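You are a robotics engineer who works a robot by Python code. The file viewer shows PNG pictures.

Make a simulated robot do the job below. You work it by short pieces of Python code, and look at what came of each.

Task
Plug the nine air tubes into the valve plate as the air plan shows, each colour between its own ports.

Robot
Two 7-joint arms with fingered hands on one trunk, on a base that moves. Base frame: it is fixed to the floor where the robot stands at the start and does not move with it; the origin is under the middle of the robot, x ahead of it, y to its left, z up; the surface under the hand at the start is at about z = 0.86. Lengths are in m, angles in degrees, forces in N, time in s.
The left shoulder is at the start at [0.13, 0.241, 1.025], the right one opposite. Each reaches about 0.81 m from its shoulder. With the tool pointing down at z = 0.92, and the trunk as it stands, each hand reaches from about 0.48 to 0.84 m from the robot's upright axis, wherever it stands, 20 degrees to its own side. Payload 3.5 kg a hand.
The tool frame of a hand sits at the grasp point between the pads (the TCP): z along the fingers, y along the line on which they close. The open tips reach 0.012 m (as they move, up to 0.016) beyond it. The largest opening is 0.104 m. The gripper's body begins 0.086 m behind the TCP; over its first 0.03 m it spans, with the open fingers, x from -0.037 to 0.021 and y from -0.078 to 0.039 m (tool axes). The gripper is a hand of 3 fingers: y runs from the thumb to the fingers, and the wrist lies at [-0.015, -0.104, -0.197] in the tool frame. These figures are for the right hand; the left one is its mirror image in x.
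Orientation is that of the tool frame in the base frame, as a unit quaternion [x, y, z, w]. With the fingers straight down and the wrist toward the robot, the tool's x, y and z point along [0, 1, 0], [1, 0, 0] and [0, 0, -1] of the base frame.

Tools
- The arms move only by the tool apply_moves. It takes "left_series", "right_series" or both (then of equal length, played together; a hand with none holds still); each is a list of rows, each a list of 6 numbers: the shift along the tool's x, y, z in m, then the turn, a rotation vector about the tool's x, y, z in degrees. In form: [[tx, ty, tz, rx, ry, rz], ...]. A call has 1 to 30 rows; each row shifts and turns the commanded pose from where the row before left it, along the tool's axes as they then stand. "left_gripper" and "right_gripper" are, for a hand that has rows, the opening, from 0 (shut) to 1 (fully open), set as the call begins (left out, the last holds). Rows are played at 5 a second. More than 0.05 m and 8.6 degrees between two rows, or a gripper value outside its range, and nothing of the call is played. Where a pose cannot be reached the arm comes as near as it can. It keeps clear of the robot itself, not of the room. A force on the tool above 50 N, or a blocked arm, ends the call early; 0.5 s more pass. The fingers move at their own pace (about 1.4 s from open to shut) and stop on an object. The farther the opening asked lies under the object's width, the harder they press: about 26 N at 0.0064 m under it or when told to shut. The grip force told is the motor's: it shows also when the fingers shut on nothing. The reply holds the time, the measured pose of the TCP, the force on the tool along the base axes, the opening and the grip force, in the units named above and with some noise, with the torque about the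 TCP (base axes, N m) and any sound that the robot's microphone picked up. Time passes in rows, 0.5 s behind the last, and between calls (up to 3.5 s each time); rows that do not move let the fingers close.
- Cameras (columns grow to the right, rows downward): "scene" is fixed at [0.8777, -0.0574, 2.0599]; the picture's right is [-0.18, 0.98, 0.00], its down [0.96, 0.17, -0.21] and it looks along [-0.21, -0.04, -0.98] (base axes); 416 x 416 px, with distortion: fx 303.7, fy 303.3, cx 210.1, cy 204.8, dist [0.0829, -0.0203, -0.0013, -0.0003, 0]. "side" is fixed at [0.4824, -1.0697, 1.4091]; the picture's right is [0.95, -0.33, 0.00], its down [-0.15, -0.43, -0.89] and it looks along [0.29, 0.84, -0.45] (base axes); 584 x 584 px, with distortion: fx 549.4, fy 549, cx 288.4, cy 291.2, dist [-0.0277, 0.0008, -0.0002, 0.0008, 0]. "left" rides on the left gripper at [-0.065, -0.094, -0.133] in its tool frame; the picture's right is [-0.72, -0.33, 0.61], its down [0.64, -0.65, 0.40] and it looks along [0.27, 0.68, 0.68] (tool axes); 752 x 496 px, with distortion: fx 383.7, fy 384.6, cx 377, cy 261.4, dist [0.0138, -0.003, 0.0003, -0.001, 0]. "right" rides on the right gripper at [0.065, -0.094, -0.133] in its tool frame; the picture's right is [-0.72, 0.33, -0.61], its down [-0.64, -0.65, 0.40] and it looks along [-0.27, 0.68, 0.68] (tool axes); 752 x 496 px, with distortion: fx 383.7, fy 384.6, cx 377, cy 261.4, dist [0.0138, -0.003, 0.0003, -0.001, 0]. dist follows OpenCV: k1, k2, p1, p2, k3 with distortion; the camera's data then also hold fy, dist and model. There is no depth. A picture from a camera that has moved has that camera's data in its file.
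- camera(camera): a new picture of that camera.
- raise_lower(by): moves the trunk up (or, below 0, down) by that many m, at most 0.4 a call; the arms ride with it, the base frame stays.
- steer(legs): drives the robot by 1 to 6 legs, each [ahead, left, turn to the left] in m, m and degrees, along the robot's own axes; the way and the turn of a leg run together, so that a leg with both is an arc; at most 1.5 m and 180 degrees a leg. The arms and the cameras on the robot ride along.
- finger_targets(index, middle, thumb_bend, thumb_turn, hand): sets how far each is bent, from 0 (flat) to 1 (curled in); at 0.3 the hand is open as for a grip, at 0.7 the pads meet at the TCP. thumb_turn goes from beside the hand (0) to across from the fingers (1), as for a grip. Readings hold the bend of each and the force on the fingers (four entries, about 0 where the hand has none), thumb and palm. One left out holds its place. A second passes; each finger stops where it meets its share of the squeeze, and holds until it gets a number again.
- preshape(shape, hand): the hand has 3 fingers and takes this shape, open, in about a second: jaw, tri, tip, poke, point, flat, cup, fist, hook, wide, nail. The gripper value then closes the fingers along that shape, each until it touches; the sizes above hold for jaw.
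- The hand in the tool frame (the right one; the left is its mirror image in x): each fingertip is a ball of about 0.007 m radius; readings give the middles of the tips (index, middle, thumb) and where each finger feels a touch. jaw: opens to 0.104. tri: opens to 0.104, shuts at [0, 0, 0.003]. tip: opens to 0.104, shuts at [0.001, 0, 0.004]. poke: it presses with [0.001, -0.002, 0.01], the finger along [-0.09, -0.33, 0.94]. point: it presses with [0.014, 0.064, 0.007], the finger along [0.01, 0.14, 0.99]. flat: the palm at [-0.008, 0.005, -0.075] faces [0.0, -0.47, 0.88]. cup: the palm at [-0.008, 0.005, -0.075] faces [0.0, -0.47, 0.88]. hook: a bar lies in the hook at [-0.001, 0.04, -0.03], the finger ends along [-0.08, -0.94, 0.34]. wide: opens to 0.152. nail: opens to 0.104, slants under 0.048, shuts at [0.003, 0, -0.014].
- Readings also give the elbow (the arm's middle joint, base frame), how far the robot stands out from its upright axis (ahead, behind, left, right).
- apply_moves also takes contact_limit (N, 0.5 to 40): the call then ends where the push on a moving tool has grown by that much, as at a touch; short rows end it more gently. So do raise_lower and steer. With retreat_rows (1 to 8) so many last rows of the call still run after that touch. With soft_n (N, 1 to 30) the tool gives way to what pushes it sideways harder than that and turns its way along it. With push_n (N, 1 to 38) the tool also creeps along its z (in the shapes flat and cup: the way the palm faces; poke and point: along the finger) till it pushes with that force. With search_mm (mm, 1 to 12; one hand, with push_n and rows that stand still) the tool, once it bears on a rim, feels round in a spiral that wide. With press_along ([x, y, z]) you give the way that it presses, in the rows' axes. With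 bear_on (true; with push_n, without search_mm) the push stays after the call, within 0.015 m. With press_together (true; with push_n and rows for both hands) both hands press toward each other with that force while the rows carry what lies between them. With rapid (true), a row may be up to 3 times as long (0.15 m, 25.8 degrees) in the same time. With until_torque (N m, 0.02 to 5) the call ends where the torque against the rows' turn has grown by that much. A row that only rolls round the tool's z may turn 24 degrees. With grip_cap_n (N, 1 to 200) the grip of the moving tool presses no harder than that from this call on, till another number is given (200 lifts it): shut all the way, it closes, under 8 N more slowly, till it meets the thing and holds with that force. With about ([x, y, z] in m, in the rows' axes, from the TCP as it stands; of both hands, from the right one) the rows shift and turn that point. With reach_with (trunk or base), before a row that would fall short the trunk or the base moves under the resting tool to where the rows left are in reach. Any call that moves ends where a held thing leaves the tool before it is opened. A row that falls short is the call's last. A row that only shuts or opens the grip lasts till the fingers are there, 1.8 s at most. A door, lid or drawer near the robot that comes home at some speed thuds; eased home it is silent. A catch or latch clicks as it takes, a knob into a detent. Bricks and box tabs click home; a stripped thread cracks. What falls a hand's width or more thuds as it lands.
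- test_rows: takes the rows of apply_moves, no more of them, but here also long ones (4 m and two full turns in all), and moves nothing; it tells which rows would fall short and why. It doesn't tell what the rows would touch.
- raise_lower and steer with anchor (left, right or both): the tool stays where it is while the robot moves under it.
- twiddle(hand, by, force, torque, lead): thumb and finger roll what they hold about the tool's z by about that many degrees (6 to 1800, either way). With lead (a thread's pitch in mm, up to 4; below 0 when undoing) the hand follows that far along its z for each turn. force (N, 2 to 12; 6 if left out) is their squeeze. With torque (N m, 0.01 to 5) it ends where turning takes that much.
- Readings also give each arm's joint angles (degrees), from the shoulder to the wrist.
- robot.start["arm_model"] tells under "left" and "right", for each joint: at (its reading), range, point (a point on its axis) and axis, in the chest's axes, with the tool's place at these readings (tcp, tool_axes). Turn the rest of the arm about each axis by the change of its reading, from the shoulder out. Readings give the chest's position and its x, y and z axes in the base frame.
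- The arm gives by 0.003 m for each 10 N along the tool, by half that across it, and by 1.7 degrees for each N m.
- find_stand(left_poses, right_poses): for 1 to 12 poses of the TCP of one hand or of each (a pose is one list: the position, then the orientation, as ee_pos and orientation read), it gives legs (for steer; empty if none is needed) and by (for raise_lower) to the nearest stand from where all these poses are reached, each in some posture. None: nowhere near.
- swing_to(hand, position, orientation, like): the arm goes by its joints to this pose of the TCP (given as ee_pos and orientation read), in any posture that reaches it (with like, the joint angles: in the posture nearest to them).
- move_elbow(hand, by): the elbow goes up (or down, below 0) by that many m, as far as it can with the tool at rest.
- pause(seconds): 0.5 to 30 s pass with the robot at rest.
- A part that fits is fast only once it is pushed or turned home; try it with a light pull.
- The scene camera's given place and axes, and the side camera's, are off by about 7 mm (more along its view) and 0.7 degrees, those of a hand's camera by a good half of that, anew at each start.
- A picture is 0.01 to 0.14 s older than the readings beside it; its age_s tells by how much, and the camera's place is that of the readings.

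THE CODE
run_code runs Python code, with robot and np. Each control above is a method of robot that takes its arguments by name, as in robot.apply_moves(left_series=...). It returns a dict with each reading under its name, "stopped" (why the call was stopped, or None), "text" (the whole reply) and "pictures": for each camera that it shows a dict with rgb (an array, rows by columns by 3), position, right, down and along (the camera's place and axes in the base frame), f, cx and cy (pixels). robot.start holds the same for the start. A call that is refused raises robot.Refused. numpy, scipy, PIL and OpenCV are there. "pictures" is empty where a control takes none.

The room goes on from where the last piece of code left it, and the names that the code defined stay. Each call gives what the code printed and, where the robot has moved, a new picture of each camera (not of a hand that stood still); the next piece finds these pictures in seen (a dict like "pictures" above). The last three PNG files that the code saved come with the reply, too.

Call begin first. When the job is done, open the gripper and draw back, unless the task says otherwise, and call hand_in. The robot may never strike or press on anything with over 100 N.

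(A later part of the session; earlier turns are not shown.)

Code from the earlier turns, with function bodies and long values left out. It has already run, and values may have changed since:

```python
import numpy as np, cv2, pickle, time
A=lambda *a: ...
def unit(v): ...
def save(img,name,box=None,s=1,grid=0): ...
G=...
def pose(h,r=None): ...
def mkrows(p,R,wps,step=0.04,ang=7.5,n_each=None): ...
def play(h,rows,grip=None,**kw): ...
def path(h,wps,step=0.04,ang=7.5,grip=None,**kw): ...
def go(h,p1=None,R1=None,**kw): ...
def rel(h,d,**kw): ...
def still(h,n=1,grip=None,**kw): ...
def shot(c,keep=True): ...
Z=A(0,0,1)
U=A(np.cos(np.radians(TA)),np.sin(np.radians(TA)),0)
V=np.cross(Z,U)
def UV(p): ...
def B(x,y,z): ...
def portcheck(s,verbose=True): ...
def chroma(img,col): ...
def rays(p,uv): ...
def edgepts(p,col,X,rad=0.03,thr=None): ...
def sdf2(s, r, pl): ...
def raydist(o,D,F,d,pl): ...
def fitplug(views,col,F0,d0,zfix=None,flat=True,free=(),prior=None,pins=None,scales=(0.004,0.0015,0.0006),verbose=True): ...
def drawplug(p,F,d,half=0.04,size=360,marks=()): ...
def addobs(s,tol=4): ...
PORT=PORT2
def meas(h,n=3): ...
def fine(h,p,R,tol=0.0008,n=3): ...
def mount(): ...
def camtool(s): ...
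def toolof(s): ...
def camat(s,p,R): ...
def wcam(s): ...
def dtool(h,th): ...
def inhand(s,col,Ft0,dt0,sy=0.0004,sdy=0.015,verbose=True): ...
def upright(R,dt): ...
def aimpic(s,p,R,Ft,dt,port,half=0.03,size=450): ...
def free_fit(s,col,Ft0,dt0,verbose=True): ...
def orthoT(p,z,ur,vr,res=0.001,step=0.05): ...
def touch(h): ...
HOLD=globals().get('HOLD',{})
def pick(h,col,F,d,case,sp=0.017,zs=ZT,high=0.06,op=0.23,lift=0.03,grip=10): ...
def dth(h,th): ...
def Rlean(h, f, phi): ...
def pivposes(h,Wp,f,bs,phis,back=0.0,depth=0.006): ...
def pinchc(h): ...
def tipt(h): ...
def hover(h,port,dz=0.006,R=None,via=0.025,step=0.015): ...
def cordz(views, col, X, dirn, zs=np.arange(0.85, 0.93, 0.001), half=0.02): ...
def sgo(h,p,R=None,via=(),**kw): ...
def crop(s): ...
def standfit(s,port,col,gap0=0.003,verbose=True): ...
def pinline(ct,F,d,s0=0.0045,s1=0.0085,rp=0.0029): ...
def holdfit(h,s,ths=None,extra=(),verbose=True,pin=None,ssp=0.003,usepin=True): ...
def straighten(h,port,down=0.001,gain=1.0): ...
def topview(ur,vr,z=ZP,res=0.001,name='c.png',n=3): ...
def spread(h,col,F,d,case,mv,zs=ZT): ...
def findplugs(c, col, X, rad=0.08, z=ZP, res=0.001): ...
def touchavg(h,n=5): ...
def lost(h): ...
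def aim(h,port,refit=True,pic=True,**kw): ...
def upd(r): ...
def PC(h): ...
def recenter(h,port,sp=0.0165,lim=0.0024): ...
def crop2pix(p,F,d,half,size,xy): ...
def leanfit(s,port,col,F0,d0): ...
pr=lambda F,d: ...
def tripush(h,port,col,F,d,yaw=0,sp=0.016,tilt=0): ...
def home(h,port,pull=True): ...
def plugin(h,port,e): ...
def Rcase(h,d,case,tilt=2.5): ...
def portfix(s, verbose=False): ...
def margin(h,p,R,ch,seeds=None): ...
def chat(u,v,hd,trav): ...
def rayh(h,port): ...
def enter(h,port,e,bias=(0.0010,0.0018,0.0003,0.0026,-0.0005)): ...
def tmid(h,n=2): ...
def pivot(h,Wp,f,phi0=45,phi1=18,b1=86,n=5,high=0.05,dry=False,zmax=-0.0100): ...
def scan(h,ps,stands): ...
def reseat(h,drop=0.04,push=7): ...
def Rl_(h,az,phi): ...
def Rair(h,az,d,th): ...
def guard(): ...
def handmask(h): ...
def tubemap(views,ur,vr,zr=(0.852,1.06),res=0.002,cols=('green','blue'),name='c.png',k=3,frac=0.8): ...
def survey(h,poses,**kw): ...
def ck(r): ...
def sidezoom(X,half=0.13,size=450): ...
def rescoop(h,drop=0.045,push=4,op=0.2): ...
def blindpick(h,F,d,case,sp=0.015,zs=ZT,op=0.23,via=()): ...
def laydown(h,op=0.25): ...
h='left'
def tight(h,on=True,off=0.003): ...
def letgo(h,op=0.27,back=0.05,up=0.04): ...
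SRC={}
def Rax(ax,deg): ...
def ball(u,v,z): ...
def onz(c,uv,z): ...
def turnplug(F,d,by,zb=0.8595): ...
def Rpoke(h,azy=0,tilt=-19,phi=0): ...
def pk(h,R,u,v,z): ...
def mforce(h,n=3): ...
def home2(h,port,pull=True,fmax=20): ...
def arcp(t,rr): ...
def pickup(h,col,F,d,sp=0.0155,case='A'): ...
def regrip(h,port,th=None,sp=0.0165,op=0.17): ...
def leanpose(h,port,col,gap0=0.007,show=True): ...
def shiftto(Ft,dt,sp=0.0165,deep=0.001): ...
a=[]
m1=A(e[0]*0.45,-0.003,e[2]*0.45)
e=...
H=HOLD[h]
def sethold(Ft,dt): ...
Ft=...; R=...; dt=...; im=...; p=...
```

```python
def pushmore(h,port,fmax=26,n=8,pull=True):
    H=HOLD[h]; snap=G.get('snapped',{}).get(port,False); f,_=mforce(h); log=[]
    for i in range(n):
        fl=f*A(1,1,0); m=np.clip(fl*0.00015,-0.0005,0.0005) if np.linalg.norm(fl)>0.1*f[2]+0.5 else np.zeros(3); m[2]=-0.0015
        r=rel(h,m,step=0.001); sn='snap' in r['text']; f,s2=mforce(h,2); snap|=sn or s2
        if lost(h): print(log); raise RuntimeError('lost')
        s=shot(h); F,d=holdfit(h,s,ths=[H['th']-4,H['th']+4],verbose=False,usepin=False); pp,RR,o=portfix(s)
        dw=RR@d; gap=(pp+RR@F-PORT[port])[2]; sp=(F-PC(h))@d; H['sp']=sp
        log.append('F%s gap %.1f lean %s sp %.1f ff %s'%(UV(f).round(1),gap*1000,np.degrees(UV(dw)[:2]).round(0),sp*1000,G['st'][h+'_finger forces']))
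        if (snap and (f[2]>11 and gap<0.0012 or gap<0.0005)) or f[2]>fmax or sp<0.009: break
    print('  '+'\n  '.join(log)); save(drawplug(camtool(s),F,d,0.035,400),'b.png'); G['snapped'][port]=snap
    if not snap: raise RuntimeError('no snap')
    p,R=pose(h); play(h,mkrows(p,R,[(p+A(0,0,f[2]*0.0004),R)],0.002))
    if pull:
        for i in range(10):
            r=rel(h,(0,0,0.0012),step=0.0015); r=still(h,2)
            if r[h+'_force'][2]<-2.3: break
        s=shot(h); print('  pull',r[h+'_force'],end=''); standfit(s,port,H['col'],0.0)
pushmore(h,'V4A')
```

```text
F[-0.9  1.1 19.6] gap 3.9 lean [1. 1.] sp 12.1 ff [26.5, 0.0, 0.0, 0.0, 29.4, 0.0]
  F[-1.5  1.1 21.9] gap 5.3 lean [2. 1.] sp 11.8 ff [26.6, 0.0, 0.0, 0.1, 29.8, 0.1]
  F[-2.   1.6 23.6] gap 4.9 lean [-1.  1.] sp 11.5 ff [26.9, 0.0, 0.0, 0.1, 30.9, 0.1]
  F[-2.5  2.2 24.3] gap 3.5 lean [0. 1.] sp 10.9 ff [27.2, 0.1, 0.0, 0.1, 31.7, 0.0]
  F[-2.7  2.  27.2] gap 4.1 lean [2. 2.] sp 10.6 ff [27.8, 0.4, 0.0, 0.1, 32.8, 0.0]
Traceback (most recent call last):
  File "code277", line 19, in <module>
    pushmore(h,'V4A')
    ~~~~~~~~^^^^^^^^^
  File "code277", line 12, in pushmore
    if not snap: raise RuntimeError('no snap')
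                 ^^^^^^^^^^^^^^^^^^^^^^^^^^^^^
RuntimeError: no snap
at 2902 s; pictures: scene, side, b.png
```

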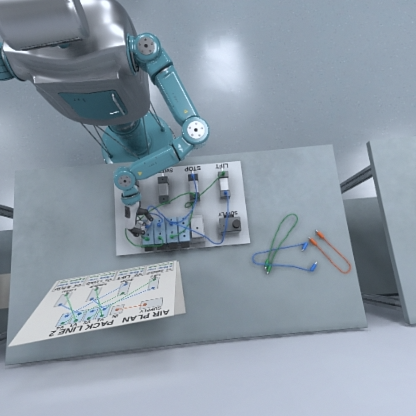

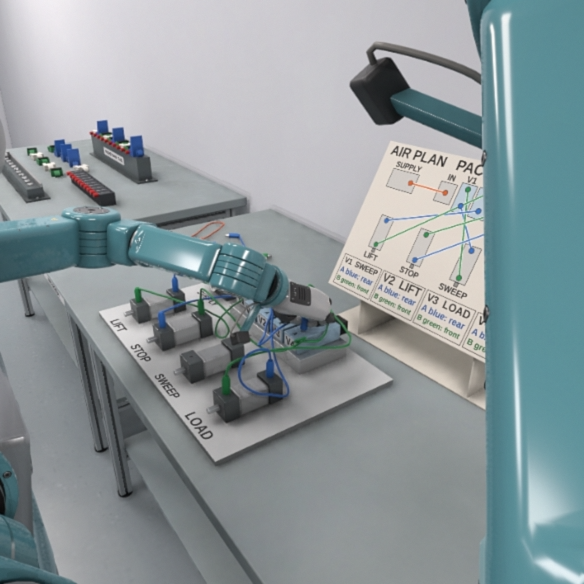

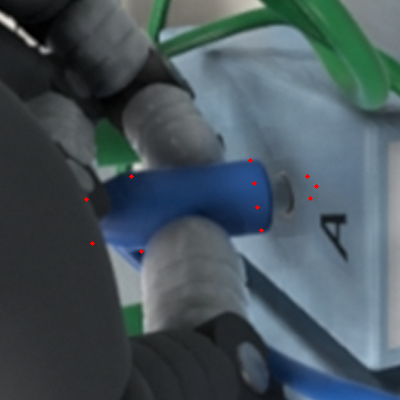

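```python
import inspect
import os,glob
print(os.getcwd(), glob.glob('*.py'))
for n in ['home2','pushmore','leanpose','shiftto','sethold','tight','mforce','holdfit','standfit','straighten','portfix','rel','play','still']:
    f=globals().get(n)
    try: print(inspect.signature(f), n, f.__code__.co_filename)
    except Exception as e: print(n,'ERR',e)
for n in ['rel','play','still','straighten','standfit','holdfit','touch','lost']:
    print(SRC[n])
s=shot(h); save(s['rgb'],'a.png') if False else None
print(type(s), s.keys())
from PIL import Image
Image.fromarray(s['rgb']).resize((1504,992),Image.LANCZOS).save('a.png')
print(G['st'][h+'_force'])
```

```text
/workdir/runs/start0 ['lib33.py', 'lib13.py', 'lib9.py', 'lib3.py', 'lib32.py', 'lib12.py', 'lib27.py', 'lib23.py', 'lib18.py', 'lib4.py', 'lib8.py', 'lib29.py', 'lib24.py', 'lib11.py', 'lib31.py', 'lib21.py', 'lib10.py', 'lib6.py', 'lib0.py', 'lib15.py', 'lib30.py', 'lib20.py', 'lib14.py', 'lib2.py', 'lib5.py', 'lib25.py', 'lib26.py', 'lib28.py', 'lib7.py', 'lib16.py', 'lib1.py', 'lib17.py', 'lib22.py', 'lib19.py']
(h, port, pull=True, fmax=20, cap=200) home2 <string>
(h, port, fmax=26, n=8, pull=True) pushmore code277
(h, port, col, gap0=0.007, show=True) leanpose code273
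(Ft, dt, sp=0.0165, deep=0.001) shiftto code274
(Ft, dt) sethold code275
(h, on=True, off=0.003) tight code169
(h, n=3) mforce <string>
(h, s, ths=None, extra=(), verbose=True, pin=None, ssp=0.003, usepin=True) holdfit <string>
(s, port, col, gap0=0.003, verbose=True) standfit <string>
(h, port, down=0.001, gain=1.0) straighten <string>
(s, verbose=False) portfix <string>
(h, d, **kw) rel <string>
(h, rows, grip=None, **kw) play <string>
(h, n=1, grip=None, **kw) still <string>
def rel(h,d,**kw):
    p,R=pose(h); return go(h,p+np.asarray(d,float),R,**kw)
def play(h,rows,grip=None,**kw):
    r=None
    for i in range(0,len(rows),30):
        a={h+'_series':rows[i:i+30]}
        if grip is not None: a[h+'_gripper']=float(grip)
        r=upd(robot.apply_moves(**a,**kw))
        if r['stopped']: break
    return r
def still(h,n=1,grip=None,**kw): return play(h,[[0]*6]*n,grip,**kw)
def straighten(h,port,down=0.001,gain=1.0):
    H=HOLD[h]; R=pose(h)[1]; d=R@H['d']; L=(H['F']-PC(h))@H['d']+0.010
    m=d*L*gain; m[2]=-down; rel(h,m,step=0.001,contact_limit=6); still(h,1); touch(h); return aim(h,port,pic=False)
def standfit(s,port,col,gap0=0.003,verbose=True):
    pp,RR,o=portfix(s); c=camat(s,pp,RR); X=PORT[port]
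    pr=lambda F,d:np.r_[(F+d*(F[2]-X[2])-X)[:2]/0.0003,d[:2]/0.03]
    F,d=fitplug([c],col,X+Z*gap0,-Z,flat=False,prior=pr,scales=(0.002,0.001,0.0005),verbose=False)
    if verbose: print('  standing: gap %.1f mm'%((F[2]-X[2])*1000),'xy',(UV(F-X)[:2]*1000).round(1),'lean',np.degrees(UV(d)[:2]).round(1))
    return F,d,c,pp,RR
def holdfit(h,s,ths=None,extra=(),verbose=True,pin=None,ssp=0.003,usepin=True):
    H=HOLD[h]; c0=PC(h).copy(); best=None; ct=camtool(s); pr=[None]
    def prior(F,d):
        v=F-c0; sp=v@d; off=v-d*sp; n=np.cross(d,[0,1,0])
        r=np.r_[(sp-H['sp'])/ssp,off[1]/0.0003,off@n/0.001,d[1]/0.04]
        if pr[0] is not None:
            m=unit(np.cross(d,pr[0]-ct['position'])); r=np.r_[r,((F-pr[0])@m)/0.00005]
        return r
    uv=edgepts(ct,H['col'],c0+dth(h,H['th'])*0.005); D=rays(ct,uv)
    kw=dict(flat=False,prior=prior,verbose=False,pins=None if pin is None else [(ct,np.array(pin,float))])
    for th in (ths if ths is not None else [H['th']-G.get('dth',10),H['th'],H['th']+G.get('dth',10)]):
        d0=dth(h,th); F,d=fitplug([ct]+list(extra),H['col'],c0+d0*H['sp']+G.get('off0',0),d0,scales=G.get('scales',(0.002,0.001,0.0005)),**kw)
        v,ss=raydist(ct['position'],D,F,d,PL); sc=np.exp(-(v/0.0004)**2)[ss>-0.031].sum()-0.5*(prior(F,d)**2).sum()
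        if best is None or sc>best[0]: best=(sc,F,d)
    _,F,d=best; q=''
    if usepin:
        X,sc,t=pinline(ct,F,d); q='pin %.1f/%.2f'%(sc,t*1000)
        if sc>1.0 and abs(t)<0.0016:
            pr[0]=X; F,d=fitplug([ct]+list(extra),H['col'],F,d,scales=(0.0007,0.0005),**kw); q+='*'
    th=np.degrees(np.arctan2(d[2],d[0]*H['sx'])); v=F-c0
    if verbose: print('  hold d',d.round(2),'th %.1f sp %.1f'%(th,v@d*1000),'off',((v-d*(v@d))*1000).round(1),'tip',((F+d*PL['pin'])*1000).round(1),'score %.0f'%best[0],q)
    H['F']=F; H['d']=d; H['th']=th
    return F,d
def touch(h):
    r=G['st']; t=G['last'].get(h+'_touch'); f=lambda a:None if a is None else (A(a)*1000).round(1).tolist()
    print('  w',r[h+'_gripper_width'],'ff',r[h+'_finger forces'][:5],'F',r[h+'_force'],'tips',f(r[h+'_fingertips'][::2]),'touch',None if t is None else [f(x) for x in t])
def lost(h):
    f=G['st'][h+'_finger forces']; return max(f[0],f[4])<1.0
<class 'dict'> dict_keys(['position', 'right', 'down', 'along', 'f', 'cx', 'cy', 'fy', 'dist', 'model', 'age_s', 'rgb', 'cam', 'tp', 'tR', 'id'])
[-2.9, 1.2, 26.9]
at 2902 s; pictures: a.png
```

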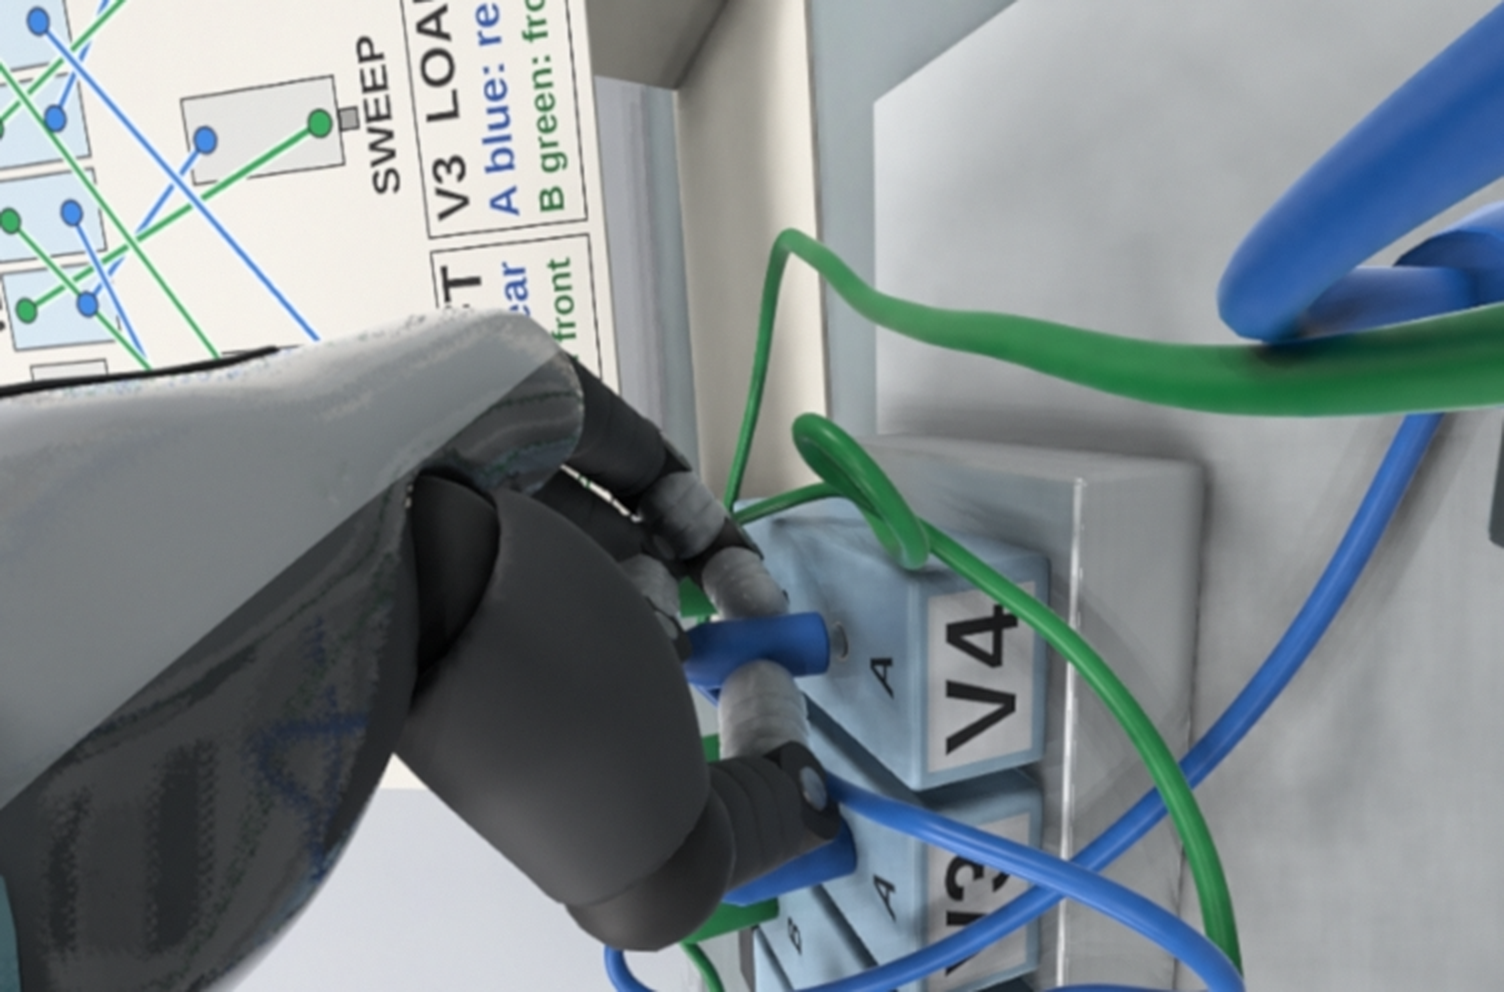

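```python
c=wcam(s); print('cam',UV(c['position']).round(4))
p,R=pose(h); print('tcp',UV(p).round(4)); print(UV(R[:,0]).round(2),UV(R[:,1]).round(2),UV(R[:,2]).round(2))
r=still(h,3); print(r['text'])
touch(h)
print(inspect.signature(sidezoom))
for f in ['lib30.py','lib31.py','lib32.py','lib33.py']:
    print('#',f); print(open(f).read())
```

```text
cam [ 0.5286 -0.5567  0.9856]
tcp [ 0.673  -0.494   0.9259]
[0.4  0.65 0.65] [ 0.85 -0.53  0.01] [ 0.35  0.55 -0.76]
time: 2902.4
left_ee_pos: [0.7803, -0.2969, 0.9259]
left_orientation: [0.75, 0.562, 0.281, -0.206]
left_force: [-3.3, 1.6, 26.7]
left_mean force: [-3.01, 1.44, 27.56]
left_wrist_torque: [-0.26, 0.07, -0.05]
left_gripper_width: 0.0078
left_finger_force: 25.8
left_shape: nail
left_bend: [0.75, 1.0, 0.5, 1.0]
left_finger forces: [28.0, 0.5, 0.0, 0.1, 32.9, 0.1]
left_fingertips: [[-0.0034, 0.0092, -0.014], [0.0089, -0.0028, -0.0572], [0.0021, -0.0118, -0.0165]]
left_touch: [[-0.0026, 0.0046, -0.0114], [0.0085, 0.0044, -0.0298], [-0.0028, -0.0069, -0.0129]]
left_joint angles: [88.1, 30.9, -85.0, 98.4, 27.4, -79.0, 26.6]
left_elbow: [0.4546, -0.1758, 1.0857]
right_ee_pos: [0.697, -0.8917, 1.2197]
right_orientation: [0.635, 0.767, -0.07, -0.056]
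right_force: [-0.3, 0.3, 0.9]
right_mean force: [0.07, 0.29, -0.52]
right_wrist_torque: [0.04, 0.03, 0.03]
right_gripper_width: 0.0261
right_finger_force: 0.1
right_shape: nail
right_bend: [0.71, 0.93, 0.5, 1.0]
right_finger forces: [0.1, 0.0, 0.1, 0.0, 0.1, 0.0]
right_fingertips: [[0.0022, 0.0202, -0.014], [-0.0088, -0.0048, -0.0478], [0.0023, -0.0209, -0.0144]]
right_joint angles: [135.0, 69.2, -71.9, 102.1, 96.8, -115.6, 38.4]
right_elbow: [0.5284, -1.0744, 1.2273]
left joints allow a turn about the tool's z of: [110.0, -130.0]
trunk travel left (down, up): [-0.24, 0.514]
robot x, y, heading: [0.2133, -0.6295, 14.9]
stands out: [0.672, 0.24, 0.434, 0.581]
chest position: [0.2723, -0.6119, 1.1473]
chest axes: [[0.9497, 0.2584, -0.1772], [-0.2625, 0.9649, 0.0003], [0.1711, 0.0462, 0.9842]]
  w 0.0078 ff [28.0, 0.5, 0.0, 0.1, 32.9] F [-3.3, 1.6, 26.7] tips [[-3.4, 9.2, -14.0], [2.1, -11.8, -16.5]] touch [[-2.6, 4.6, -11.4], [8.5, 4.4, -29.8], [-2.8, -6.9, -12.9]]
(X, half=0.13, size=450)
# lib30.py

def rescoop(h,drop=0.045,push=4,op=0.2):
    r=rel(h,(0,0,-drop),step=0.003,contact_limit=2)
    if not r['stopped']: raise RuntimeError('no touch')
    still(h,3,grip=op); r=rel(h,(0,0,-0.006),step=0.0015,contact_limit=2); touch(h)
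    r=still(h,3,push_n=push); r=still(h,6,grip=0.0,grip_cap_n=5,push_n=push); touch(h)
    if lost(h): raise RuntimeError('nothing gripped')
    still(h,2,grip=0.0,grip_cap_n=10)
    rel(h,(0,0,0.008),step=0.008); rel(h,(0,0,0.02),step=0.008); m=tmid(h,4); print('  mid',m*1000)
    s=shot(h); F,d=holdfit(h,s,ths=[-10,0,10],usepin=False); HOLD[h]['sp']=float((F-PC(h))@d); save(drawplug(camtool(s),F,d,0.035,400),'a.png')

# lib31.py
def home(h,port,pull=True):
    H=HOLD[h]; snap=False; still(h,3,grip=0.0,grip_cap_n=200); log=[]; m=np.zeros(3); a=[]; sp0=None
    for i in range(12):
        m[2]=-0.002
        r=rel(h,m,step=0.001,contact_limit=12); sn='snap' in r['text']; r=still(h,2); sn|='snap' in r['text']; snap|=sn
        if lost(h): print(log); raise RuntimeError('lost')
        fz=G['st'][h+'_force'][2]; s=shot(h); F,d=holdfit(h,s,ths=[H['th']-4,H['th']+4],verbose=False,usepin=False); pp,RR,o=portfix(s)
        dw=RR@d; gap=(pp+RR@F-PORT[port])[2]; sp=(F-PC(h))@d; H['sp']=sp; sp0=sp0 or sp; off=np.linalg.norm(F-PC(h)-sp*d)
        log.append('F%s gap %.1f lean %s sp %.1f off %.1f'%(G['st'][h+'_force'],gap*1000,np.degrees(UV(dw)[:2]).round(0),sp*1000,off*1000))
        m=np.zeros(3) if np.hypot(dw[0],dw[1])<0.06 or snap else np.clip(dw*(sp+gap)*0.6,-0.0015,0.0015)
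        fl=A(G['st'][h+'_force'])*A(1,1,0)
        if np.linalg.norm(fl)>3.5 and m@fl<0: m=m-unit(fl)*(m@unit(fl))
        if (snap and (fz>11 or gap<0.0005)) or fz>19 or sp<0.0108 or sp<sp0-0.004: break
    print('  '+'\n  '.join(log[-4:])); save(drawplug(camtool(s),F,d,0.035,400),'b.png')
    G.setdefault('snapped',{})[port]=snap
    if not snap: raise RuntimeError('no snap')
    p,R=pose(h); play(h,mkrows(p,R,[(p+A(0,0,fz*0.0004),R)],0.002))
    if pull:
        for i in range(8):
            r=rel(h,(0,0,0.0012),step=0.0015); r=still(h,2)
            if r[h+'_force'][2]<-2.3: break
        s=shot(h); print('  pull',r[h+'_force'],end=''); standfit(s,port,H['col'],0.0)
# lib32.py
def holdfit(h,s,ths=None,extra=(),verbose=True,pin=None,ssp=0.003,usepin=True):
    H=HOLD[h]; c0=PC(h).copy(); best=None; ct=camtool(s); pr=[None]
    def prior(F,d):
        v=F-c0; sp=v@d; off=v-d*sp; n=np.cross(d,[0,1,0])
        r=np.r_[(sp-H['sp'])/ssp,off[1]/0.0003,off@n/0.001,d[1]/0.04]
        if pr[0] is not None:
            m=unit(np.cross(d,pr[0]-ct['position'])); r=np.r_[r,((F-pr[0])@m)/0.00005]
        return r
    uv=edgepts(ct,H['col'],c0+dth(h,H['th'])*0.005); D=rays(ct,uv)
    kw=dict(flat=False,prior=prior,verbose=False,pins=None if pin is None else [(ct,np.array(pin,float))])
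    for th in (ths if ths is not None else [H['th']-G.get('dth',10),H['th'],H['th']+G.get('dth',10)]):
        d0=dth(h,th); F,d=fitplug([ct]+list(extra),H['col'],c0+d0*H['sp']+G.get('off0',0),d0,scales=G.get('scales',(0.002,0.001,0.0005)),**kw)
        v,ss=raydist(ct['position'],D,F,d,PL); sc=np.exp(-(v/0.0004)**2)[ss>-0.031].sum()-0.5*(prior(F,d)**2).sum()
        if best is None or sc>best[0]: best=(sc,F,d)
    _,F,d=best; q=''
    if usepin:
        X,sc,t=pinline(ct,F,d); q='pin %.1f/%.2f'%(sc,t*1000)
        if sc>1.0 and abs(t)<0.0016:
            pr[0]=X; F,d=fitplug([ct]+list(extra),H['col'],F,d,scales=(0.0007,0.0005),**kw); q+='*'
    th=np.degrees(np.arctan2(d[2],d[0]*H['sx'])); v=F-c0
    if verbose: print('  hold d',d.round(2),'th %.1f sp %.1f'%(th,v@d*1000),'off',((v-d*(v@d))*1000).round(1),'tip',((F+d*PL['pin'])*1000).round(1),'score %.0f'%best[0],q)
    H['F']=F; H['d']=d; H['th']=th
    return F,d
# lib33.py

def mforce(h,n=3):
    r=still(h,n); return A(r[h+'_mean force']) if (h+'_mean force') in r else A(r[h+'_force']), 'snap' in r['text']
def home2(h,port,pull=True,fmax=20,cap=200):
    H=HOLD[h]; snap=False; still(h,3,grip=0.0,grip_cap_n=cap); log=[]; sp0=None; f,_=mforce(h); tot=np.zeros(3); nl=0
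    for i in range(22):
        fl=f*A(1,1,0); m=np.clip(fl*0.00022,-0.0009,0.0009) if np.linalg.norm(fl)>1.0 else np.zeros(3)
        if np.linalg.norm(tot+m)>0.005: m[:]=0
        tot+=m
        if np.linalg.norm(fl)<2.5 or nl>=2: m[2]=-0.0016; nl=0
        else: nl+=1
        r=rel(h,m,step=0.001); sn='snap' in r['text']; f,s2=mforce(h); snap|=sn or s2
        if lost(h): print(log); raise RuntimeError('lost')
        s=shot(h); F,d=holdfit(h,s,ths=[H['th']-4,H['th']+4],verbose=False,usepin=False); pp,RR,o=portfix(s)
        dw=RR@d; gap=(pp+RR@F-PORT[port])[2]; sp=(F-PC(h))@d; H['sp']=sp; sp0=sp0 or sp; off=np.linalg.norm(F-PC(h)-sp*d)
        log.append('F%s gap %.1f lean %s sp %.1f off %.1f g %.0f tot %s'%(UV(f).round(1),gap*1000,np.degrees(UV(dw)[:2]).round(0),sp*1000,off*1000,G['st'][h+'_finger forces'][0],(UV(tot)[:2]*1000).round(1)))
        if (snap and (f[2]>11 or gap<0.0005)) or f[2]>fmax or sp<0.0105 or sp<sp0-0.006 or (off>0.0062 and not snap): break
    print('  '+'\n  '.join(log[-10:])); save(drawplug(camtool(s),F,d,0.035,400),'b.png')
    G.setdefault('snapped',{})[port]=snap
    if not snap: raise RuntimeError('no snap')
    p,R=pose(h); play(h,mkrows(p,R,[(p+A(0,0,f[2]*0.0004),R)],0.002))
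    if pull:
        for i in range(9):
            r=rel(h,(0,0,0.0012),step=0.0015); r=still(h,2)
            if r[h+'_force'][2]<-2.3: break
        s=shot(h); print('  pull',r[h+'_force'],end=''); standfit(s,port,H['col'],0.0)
at 2902 s; pictures: scene, side
```

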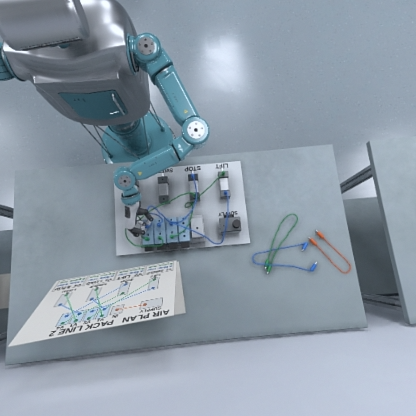

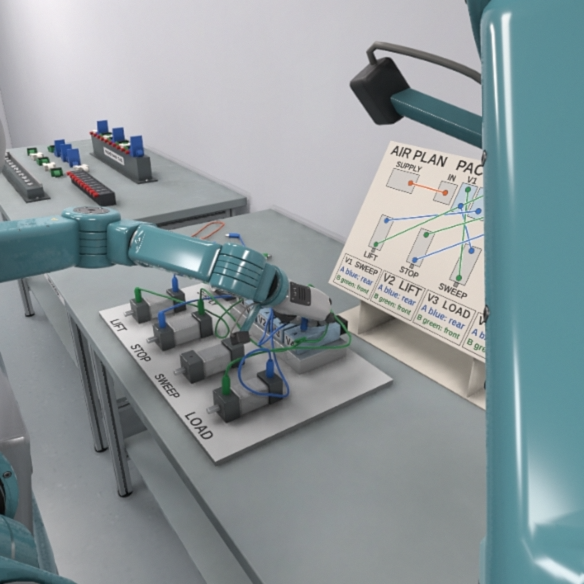

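```python
src='''
def pstate(h,port):
    H=HOLD[h]; s=shot(h); F,d=holdfit(h,s,ths=[H['th']-4,H['th']+4],verbose=False,usepin=False); pp,RR,o=portfix(s)
    dw=RR@d; gap=(pp+RR@F-PORT[port])[2]; sp=(F-PC(h))@d; H['sp']=sp; off=np.linalg.norm(F-PC(h)-sp*d)
    G['pspic']=drawplug(camtool(s),F,d,0.035,400)
    return gap,dw,sp,off
def wiggle(h,port,pts,verbose=True):
    p0,R=pose(h); cur=np.zeros(3); snap=False
    for q in pts:
        t=U*q[0]+V*q[1]+Z*(q[2] if len(q)>2 else 0); dlt=t-cur; cur=t
        r=play(h,[list(R.T@dlt)+[0,0,0]]+[[0]*6]*3); snap|='snap' in r['text']
        f=A(r[h+'_mean force']); gap,dw,sp,off=pstate(h,port)
        if verbose: print((A(q)*1000).round(1),'F',UV(f).round(1),'T',UV(A(r[h+'_wrist_torque'])).round(2),'gap %.1f lean %s sp %.1f off %.1f'%(gap*1000,np.degrees(UV(dw)[:2]).round(0),sp*1000,off*1000),'SNAP' if snap else '')
        if snap or lost(h) or sp<0.007 or off>0.006: break
    return snap
'''
exec(src); open('lib34.py','w').write(src)
print(h, U, V, Z)
sn=wiggle(h,'V4A',[(-0.0007,0.0005),(-0.0014,0.001),(-0.0014,0),(0,-0.001),(0.001,0),(0,0.001),(0,0)])
save(G['pspic'],'a.png')
```

```text
left [0.9639 0.2664 0.    ] [-0.2664  0.9639  0.    ] [0. 0. 1.]
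[-0.7  0.5] F [-0.4  1.6 26.8] T [-0.23  0.15  0.01] gap 4.0 lean [3. 2.] sp 10.5 off 0.1 
[-1.4  1. ] F [ 0.6  0.2 25. ] T [-0.24  0.1  -0.01] gap 4.1 lean [-0.  0.] sp 10.5 off 0.2 
[-1.4  0. ] F [ 0.6  2.3 25.3] T [-0.15  0.12 -0.03] gap 4.0 lean [2. 2.] sp 10.6 off 0.0 
[ 0. -1.] F [-1.9  3.3 25.8] T [-0.19  0.13 -0.06] gap 3.9 lean [-0.  1.] sp 10.6 off 0.1 
[1. 0.] F [-5.1  3.8 26.4] T [-0.19  0.13 -0.08] gap 3.8 lean [2. 2.] sp 10.6 off 0.1 
[0. 1.] F [-2.9  2.1 25.8] T [-0.17  0.12 -0.05] gap 3.7 lean [-1.  1.] sp 10.5 off 0.1 
[0. 0.] F [-2.4  3.1 26. ] T [-0.17  0.11 -0.03] gap 3.9 lean [1. 2.] sp 10.5 off 0.2
at 2909 s; pictures: scene, side, a.png
```

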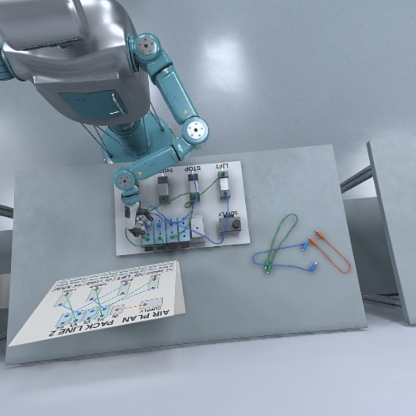

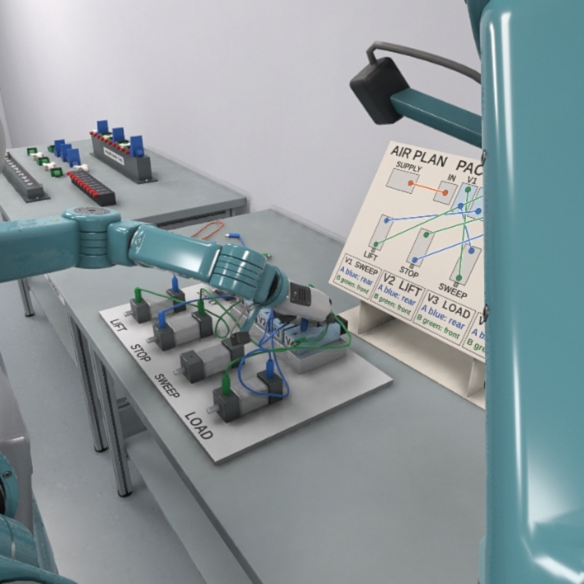

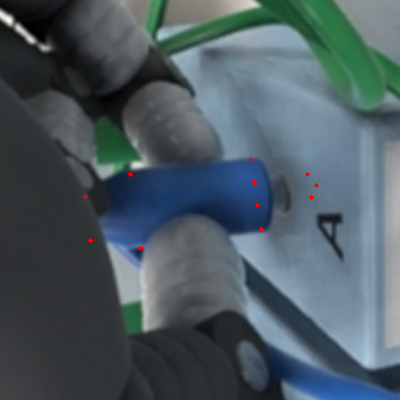

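```python
sn=wiggle(h,'V4A',[(-0.0007,0.0005,0.002),(-0.0007,0.0005,0.004),(-0.0007,0.0005,0.006),(-0.0007,0.0005,0.0075),(-0.0007,0.0005,0.009),(-0.0007,0.0005,0.0105)])
s=shot(h); touch(h)
im=Image.fromarray(s['rgb']).crop((300,240,500,440)).resize((1000,1000),Image.BICUBIC); im.save('a.png')
```

```text
[-0.7  0.5  2. ] F [ 0.7  0.7 22.3] T [-0.18  0.06  0.02] gap 4.0 lean [3. 2.] sp 10.6 off 0.1 
[-0.7  0.5  4. ] F [ 1.3  0.1 18.9] T [-0.15  0.04  0.  ] gap 3.3 lean [3. 2.] sp 10.7 off 0.1 
[-0.7  0.5  6. ] F [ 1.8 -0.8 15.2] T [-0.14 -0.   -0.01] gap 3.1 lean [3. 1.] sp 10.9 off 0.1 
[-0.7  0.5  7.5] F [ 1.8 -1.3 13.5] T [-0.15 -0.    0.01] gap 3.7 lean [3. 1.] sp 11.0 off 0.2 
[-0.7  0.5  9. ] F [-0.2 -0.9 10.8] T [-0.12 -0.01  0.02] gap 3.2 lean [2. 1.] sp 11.3 off 0.2 
[-0.7  0.5 10.5] F [ 0.4 -1.1  9.5] T [-0.07 -0.02  0.03] gap 3.3 lean [-0.  0.] sp 11.5 off 0.2 
  w 0.0074 ff [26.6, 0.1, 0.1, 0.0, 25.9] F [0.7, -0.3, 9.1] tips [[-2.9, 9.2, -14.1], [1.7, -12.3, -16.6]] touch [[-4.2, 4.3, -11.0], None, [-1.1, -6.5, -13.8]]
at 2914 s; pictures: scene, side, a.png
```

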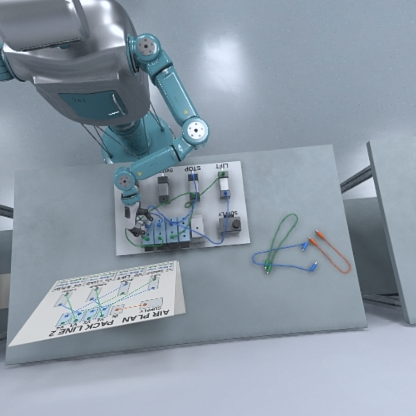

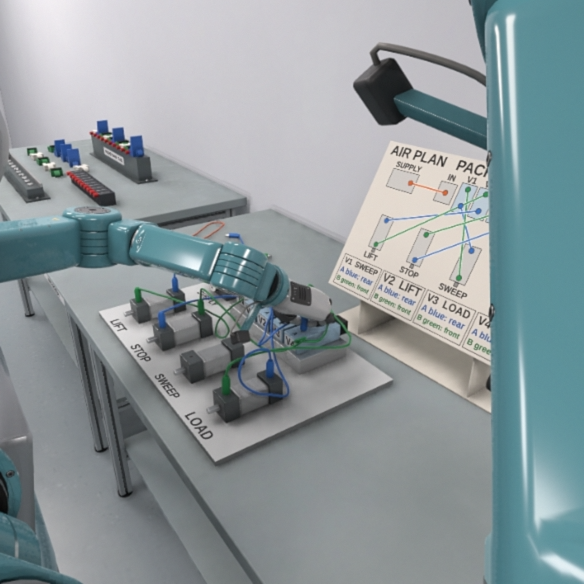

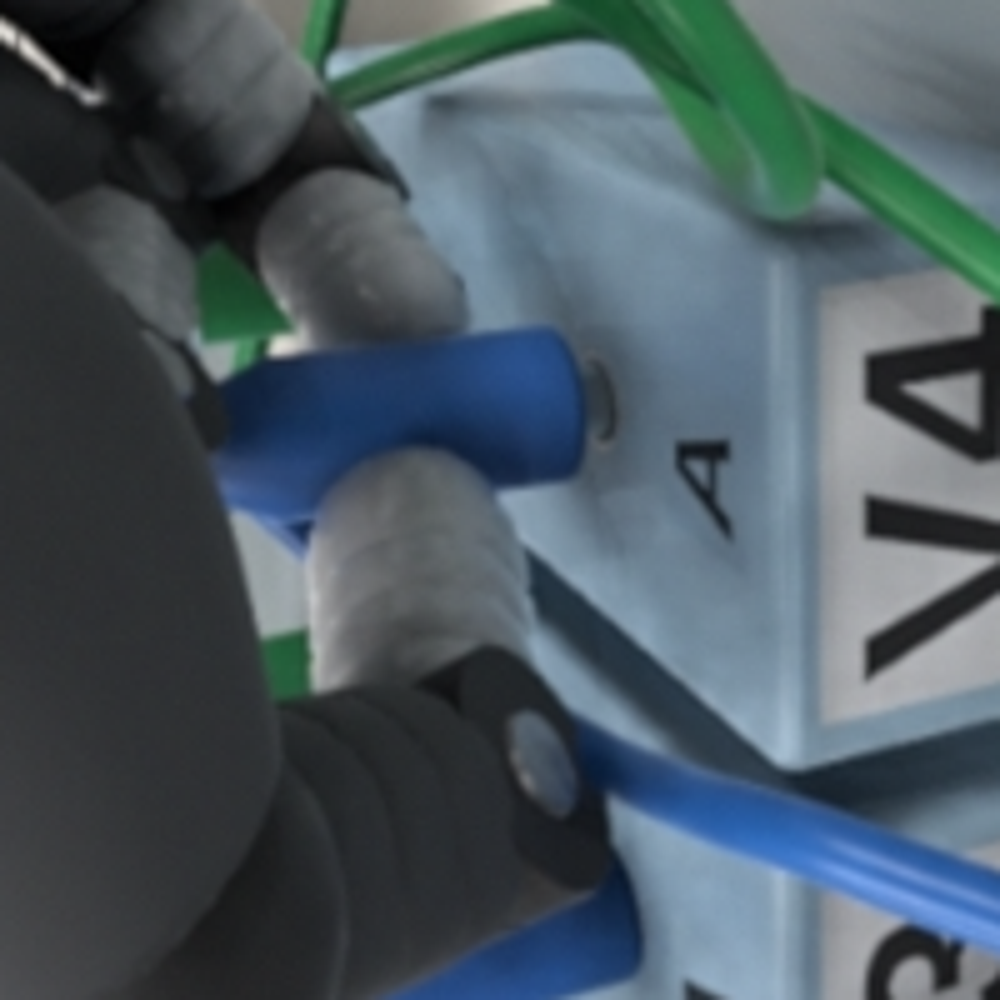

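```python
print(UV(A(G['st'][h+'_ee_pos'])))
sn=wiggle(h,'V4A',[(0,0,0.0015),(0,0,0.003),(0,0,0.0045),(0,0,0.006)])
print(UV(A(G['st'][h+'_ee_pos'])))
s=shot(h); touch(h)
im=Image.fromarray(s['rgb']).crop((300,240,500,440)).resize((1000,1000),Image.BICUBIC); im.save('a.png')
```

```text
[ 0.6734 -0.495   0.9263]
[0.  0.  1.5] F [ 0.1 -1.1  7.6] T [-0.06 -0.03  0.03] gap 3.2 lean [1. 1.] sp 11.7 off 0.3 
[0. 0. 3.] F [ 0.9 -1.6  5.4] T [-0.05 -0.03  0.  ] gap 2.8 lean [2. 1.] sp 11.9 off 0.4 
[0.  0.  4.5] F [ 0.4 -1.5  4.1] T [-0.04 -0.03  0.01] gap 3.0 lean [ 1. -0.] sp 12.2 off 0.4 
[0. 0. 6.] F [ 1.9 -2.4  1. ] T [-0.02 -0.1  -0.02] gap 2.8 lean [ 1. -0.] sp 12.8 off 0.7 
[ 0.6735 -0.494   0.9268]
  w 0.0068 ff [26.6, 0.0, 0.1, 0.0, 23.0] F [2.8, -1.8, 1.4] tips [[-3.3, 10.7, -13.7], [-0.3, -11.9, -16.1]] touch [[-4.8, 5.6, -11.0], None, [-0.4, -7.1, -14.8]]
at 2918 s; pictures: scene, side, a.png
```

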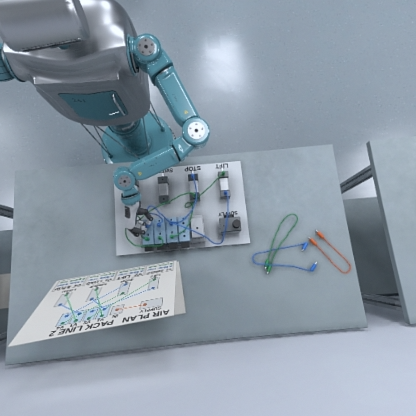

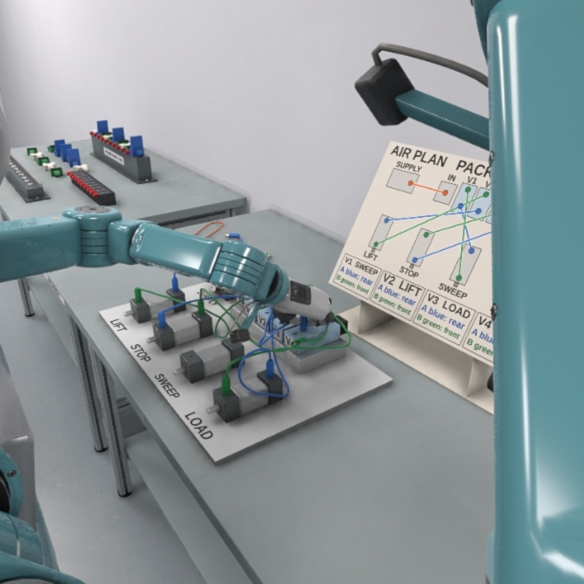

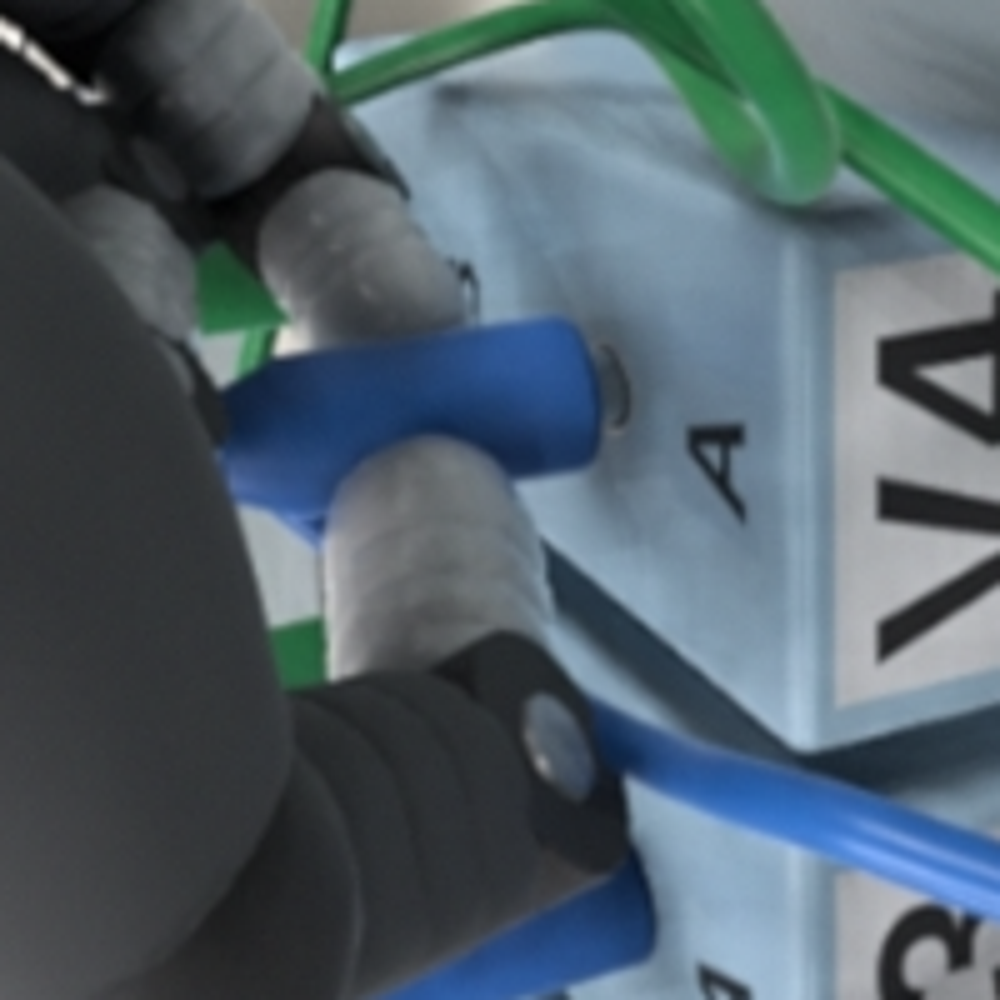

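```python
sn=wiggle(h,'V4A',[(0.0004,-0.0004,0.001),(0.0006,-0.0006,0.002),(0.0006,-0.0006,0.003)])
print(UV(A(G['st'][h+'_ee_pos'])))
s=shot(h); touch(h)
im=Image.fromarray(s['rgb']).crop((300,240,500,440)).resize((1000,1000),Image.BICUBIC); im.save('a.png')
```

```text
[ 0.4 -0.4  1. ] F [ 1.  -2.   0.2] T [ 0.01 -0.08  0.02] gap 2.6 lean [ 2. -0.] sp 13.1 off 0.7 
[ 0.6 -0.6  2. ] F [ 0.3 -2.7  0.2] T [ 0.01 -0.08  0.02] gap 2.7 lean [ 2. -0.] sp 13.4 off 0.9 
[ 0.6 -0.6  3. ] F [-1.7 -2.8  0.2] T [ 0.04 -0.08 -0.01] gap 2.5 lean [ 2. -1.] sp 13.9 off 0.8 
[ 0.6731 -0.4932  0.9275]
  w 0.0064 ff [25.4, 0.1, 0.0, 0.1, 23.7] F [-0.1, -3.0, -0.2] tips [[-2.7, 8.3, -13.8], [-0.4, -11.2, -16.2]] touch [[-4.0, 5.0, -12.2], None, [-2.1, -7.0, -15.8]]
at 2920 s; pictures: scene, side, a.png
```

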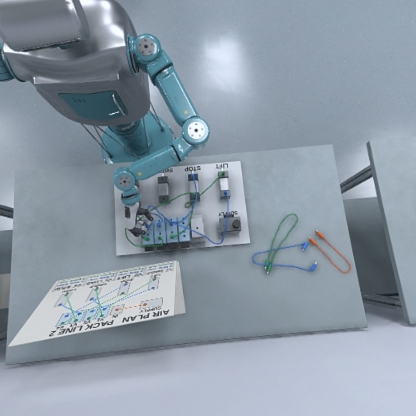

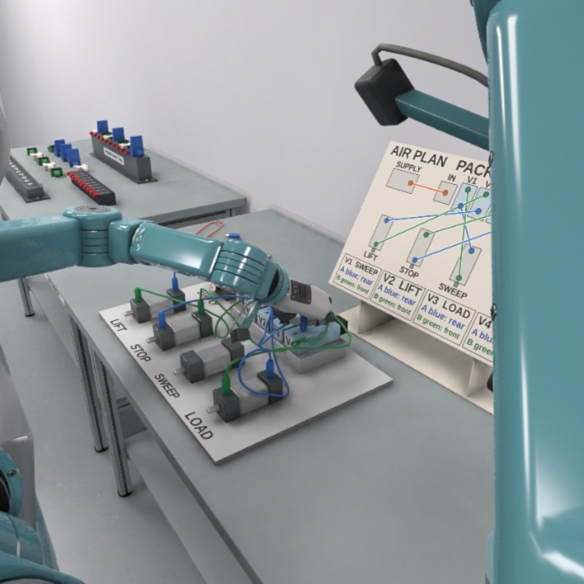

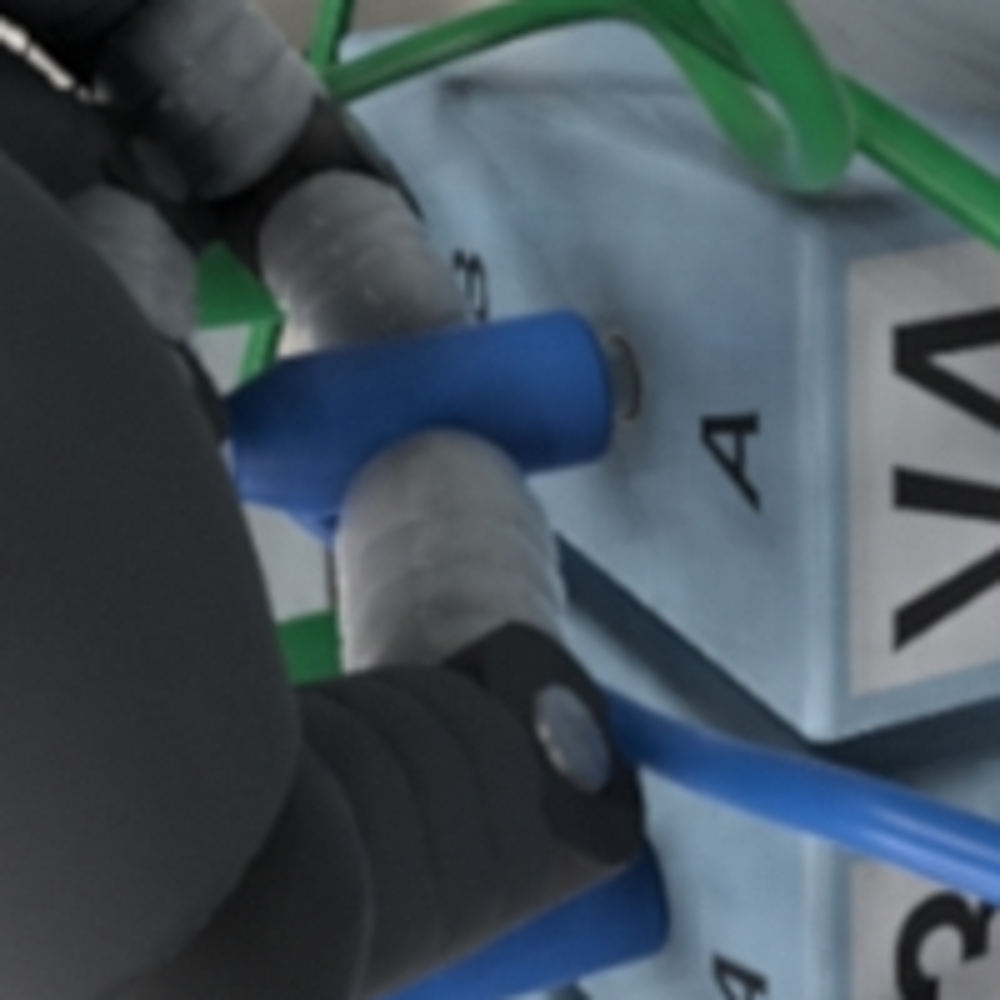

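```python
for k in range(4):
    sn=wiggle(h,'V4A',[(0,-0.0003,0.001)])
    print(UV(A(G['st'][h+'_ee_pos'])), UV(pose(h)[0]).round(4))
    if G['st'][h+'_force'][2]<-2.5: break
s=shot(h); touch(h)
im=Image.fromarray(s['rgb']).crop((300,240,500,440)).resize((1000,1000),Image.BICUBIC); im.save('a.png')
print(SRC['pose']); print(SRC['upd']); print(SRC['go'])
```

```text
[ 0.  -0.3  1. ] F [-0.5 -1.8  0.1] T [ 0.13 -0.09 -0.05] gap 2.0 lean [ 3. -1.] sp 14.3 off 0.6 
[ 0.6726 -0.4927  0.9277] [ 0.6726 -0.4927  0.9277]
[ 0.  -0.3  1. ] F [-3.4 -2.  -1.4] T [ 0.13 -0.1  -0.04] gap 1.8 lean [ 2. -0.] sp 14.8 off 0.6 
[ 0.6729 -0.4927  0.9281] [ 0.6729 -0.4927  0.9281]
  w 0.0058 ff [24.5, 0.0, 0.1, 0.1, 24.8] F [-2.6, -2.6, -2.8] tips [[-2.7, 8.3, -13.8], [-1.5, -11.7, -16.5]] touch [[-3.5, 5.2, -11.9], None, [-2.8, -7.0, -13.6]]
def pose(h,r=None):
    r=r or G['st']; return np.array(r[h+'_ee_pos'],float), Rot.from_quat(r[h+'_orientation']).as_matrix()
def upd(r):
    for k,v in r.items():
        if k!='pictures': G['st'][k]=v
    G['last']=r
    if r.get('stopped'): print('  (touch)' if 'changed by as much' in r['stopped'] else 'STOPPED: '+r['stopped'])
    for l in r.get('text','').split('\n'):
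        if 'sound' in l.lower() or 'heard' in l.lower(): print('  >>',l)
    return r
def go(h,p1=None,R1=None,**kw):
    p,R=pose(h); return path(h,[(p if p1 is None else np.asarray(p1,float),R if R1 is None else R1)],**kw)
at 2922 s; pictures: scene, side, a.png
```

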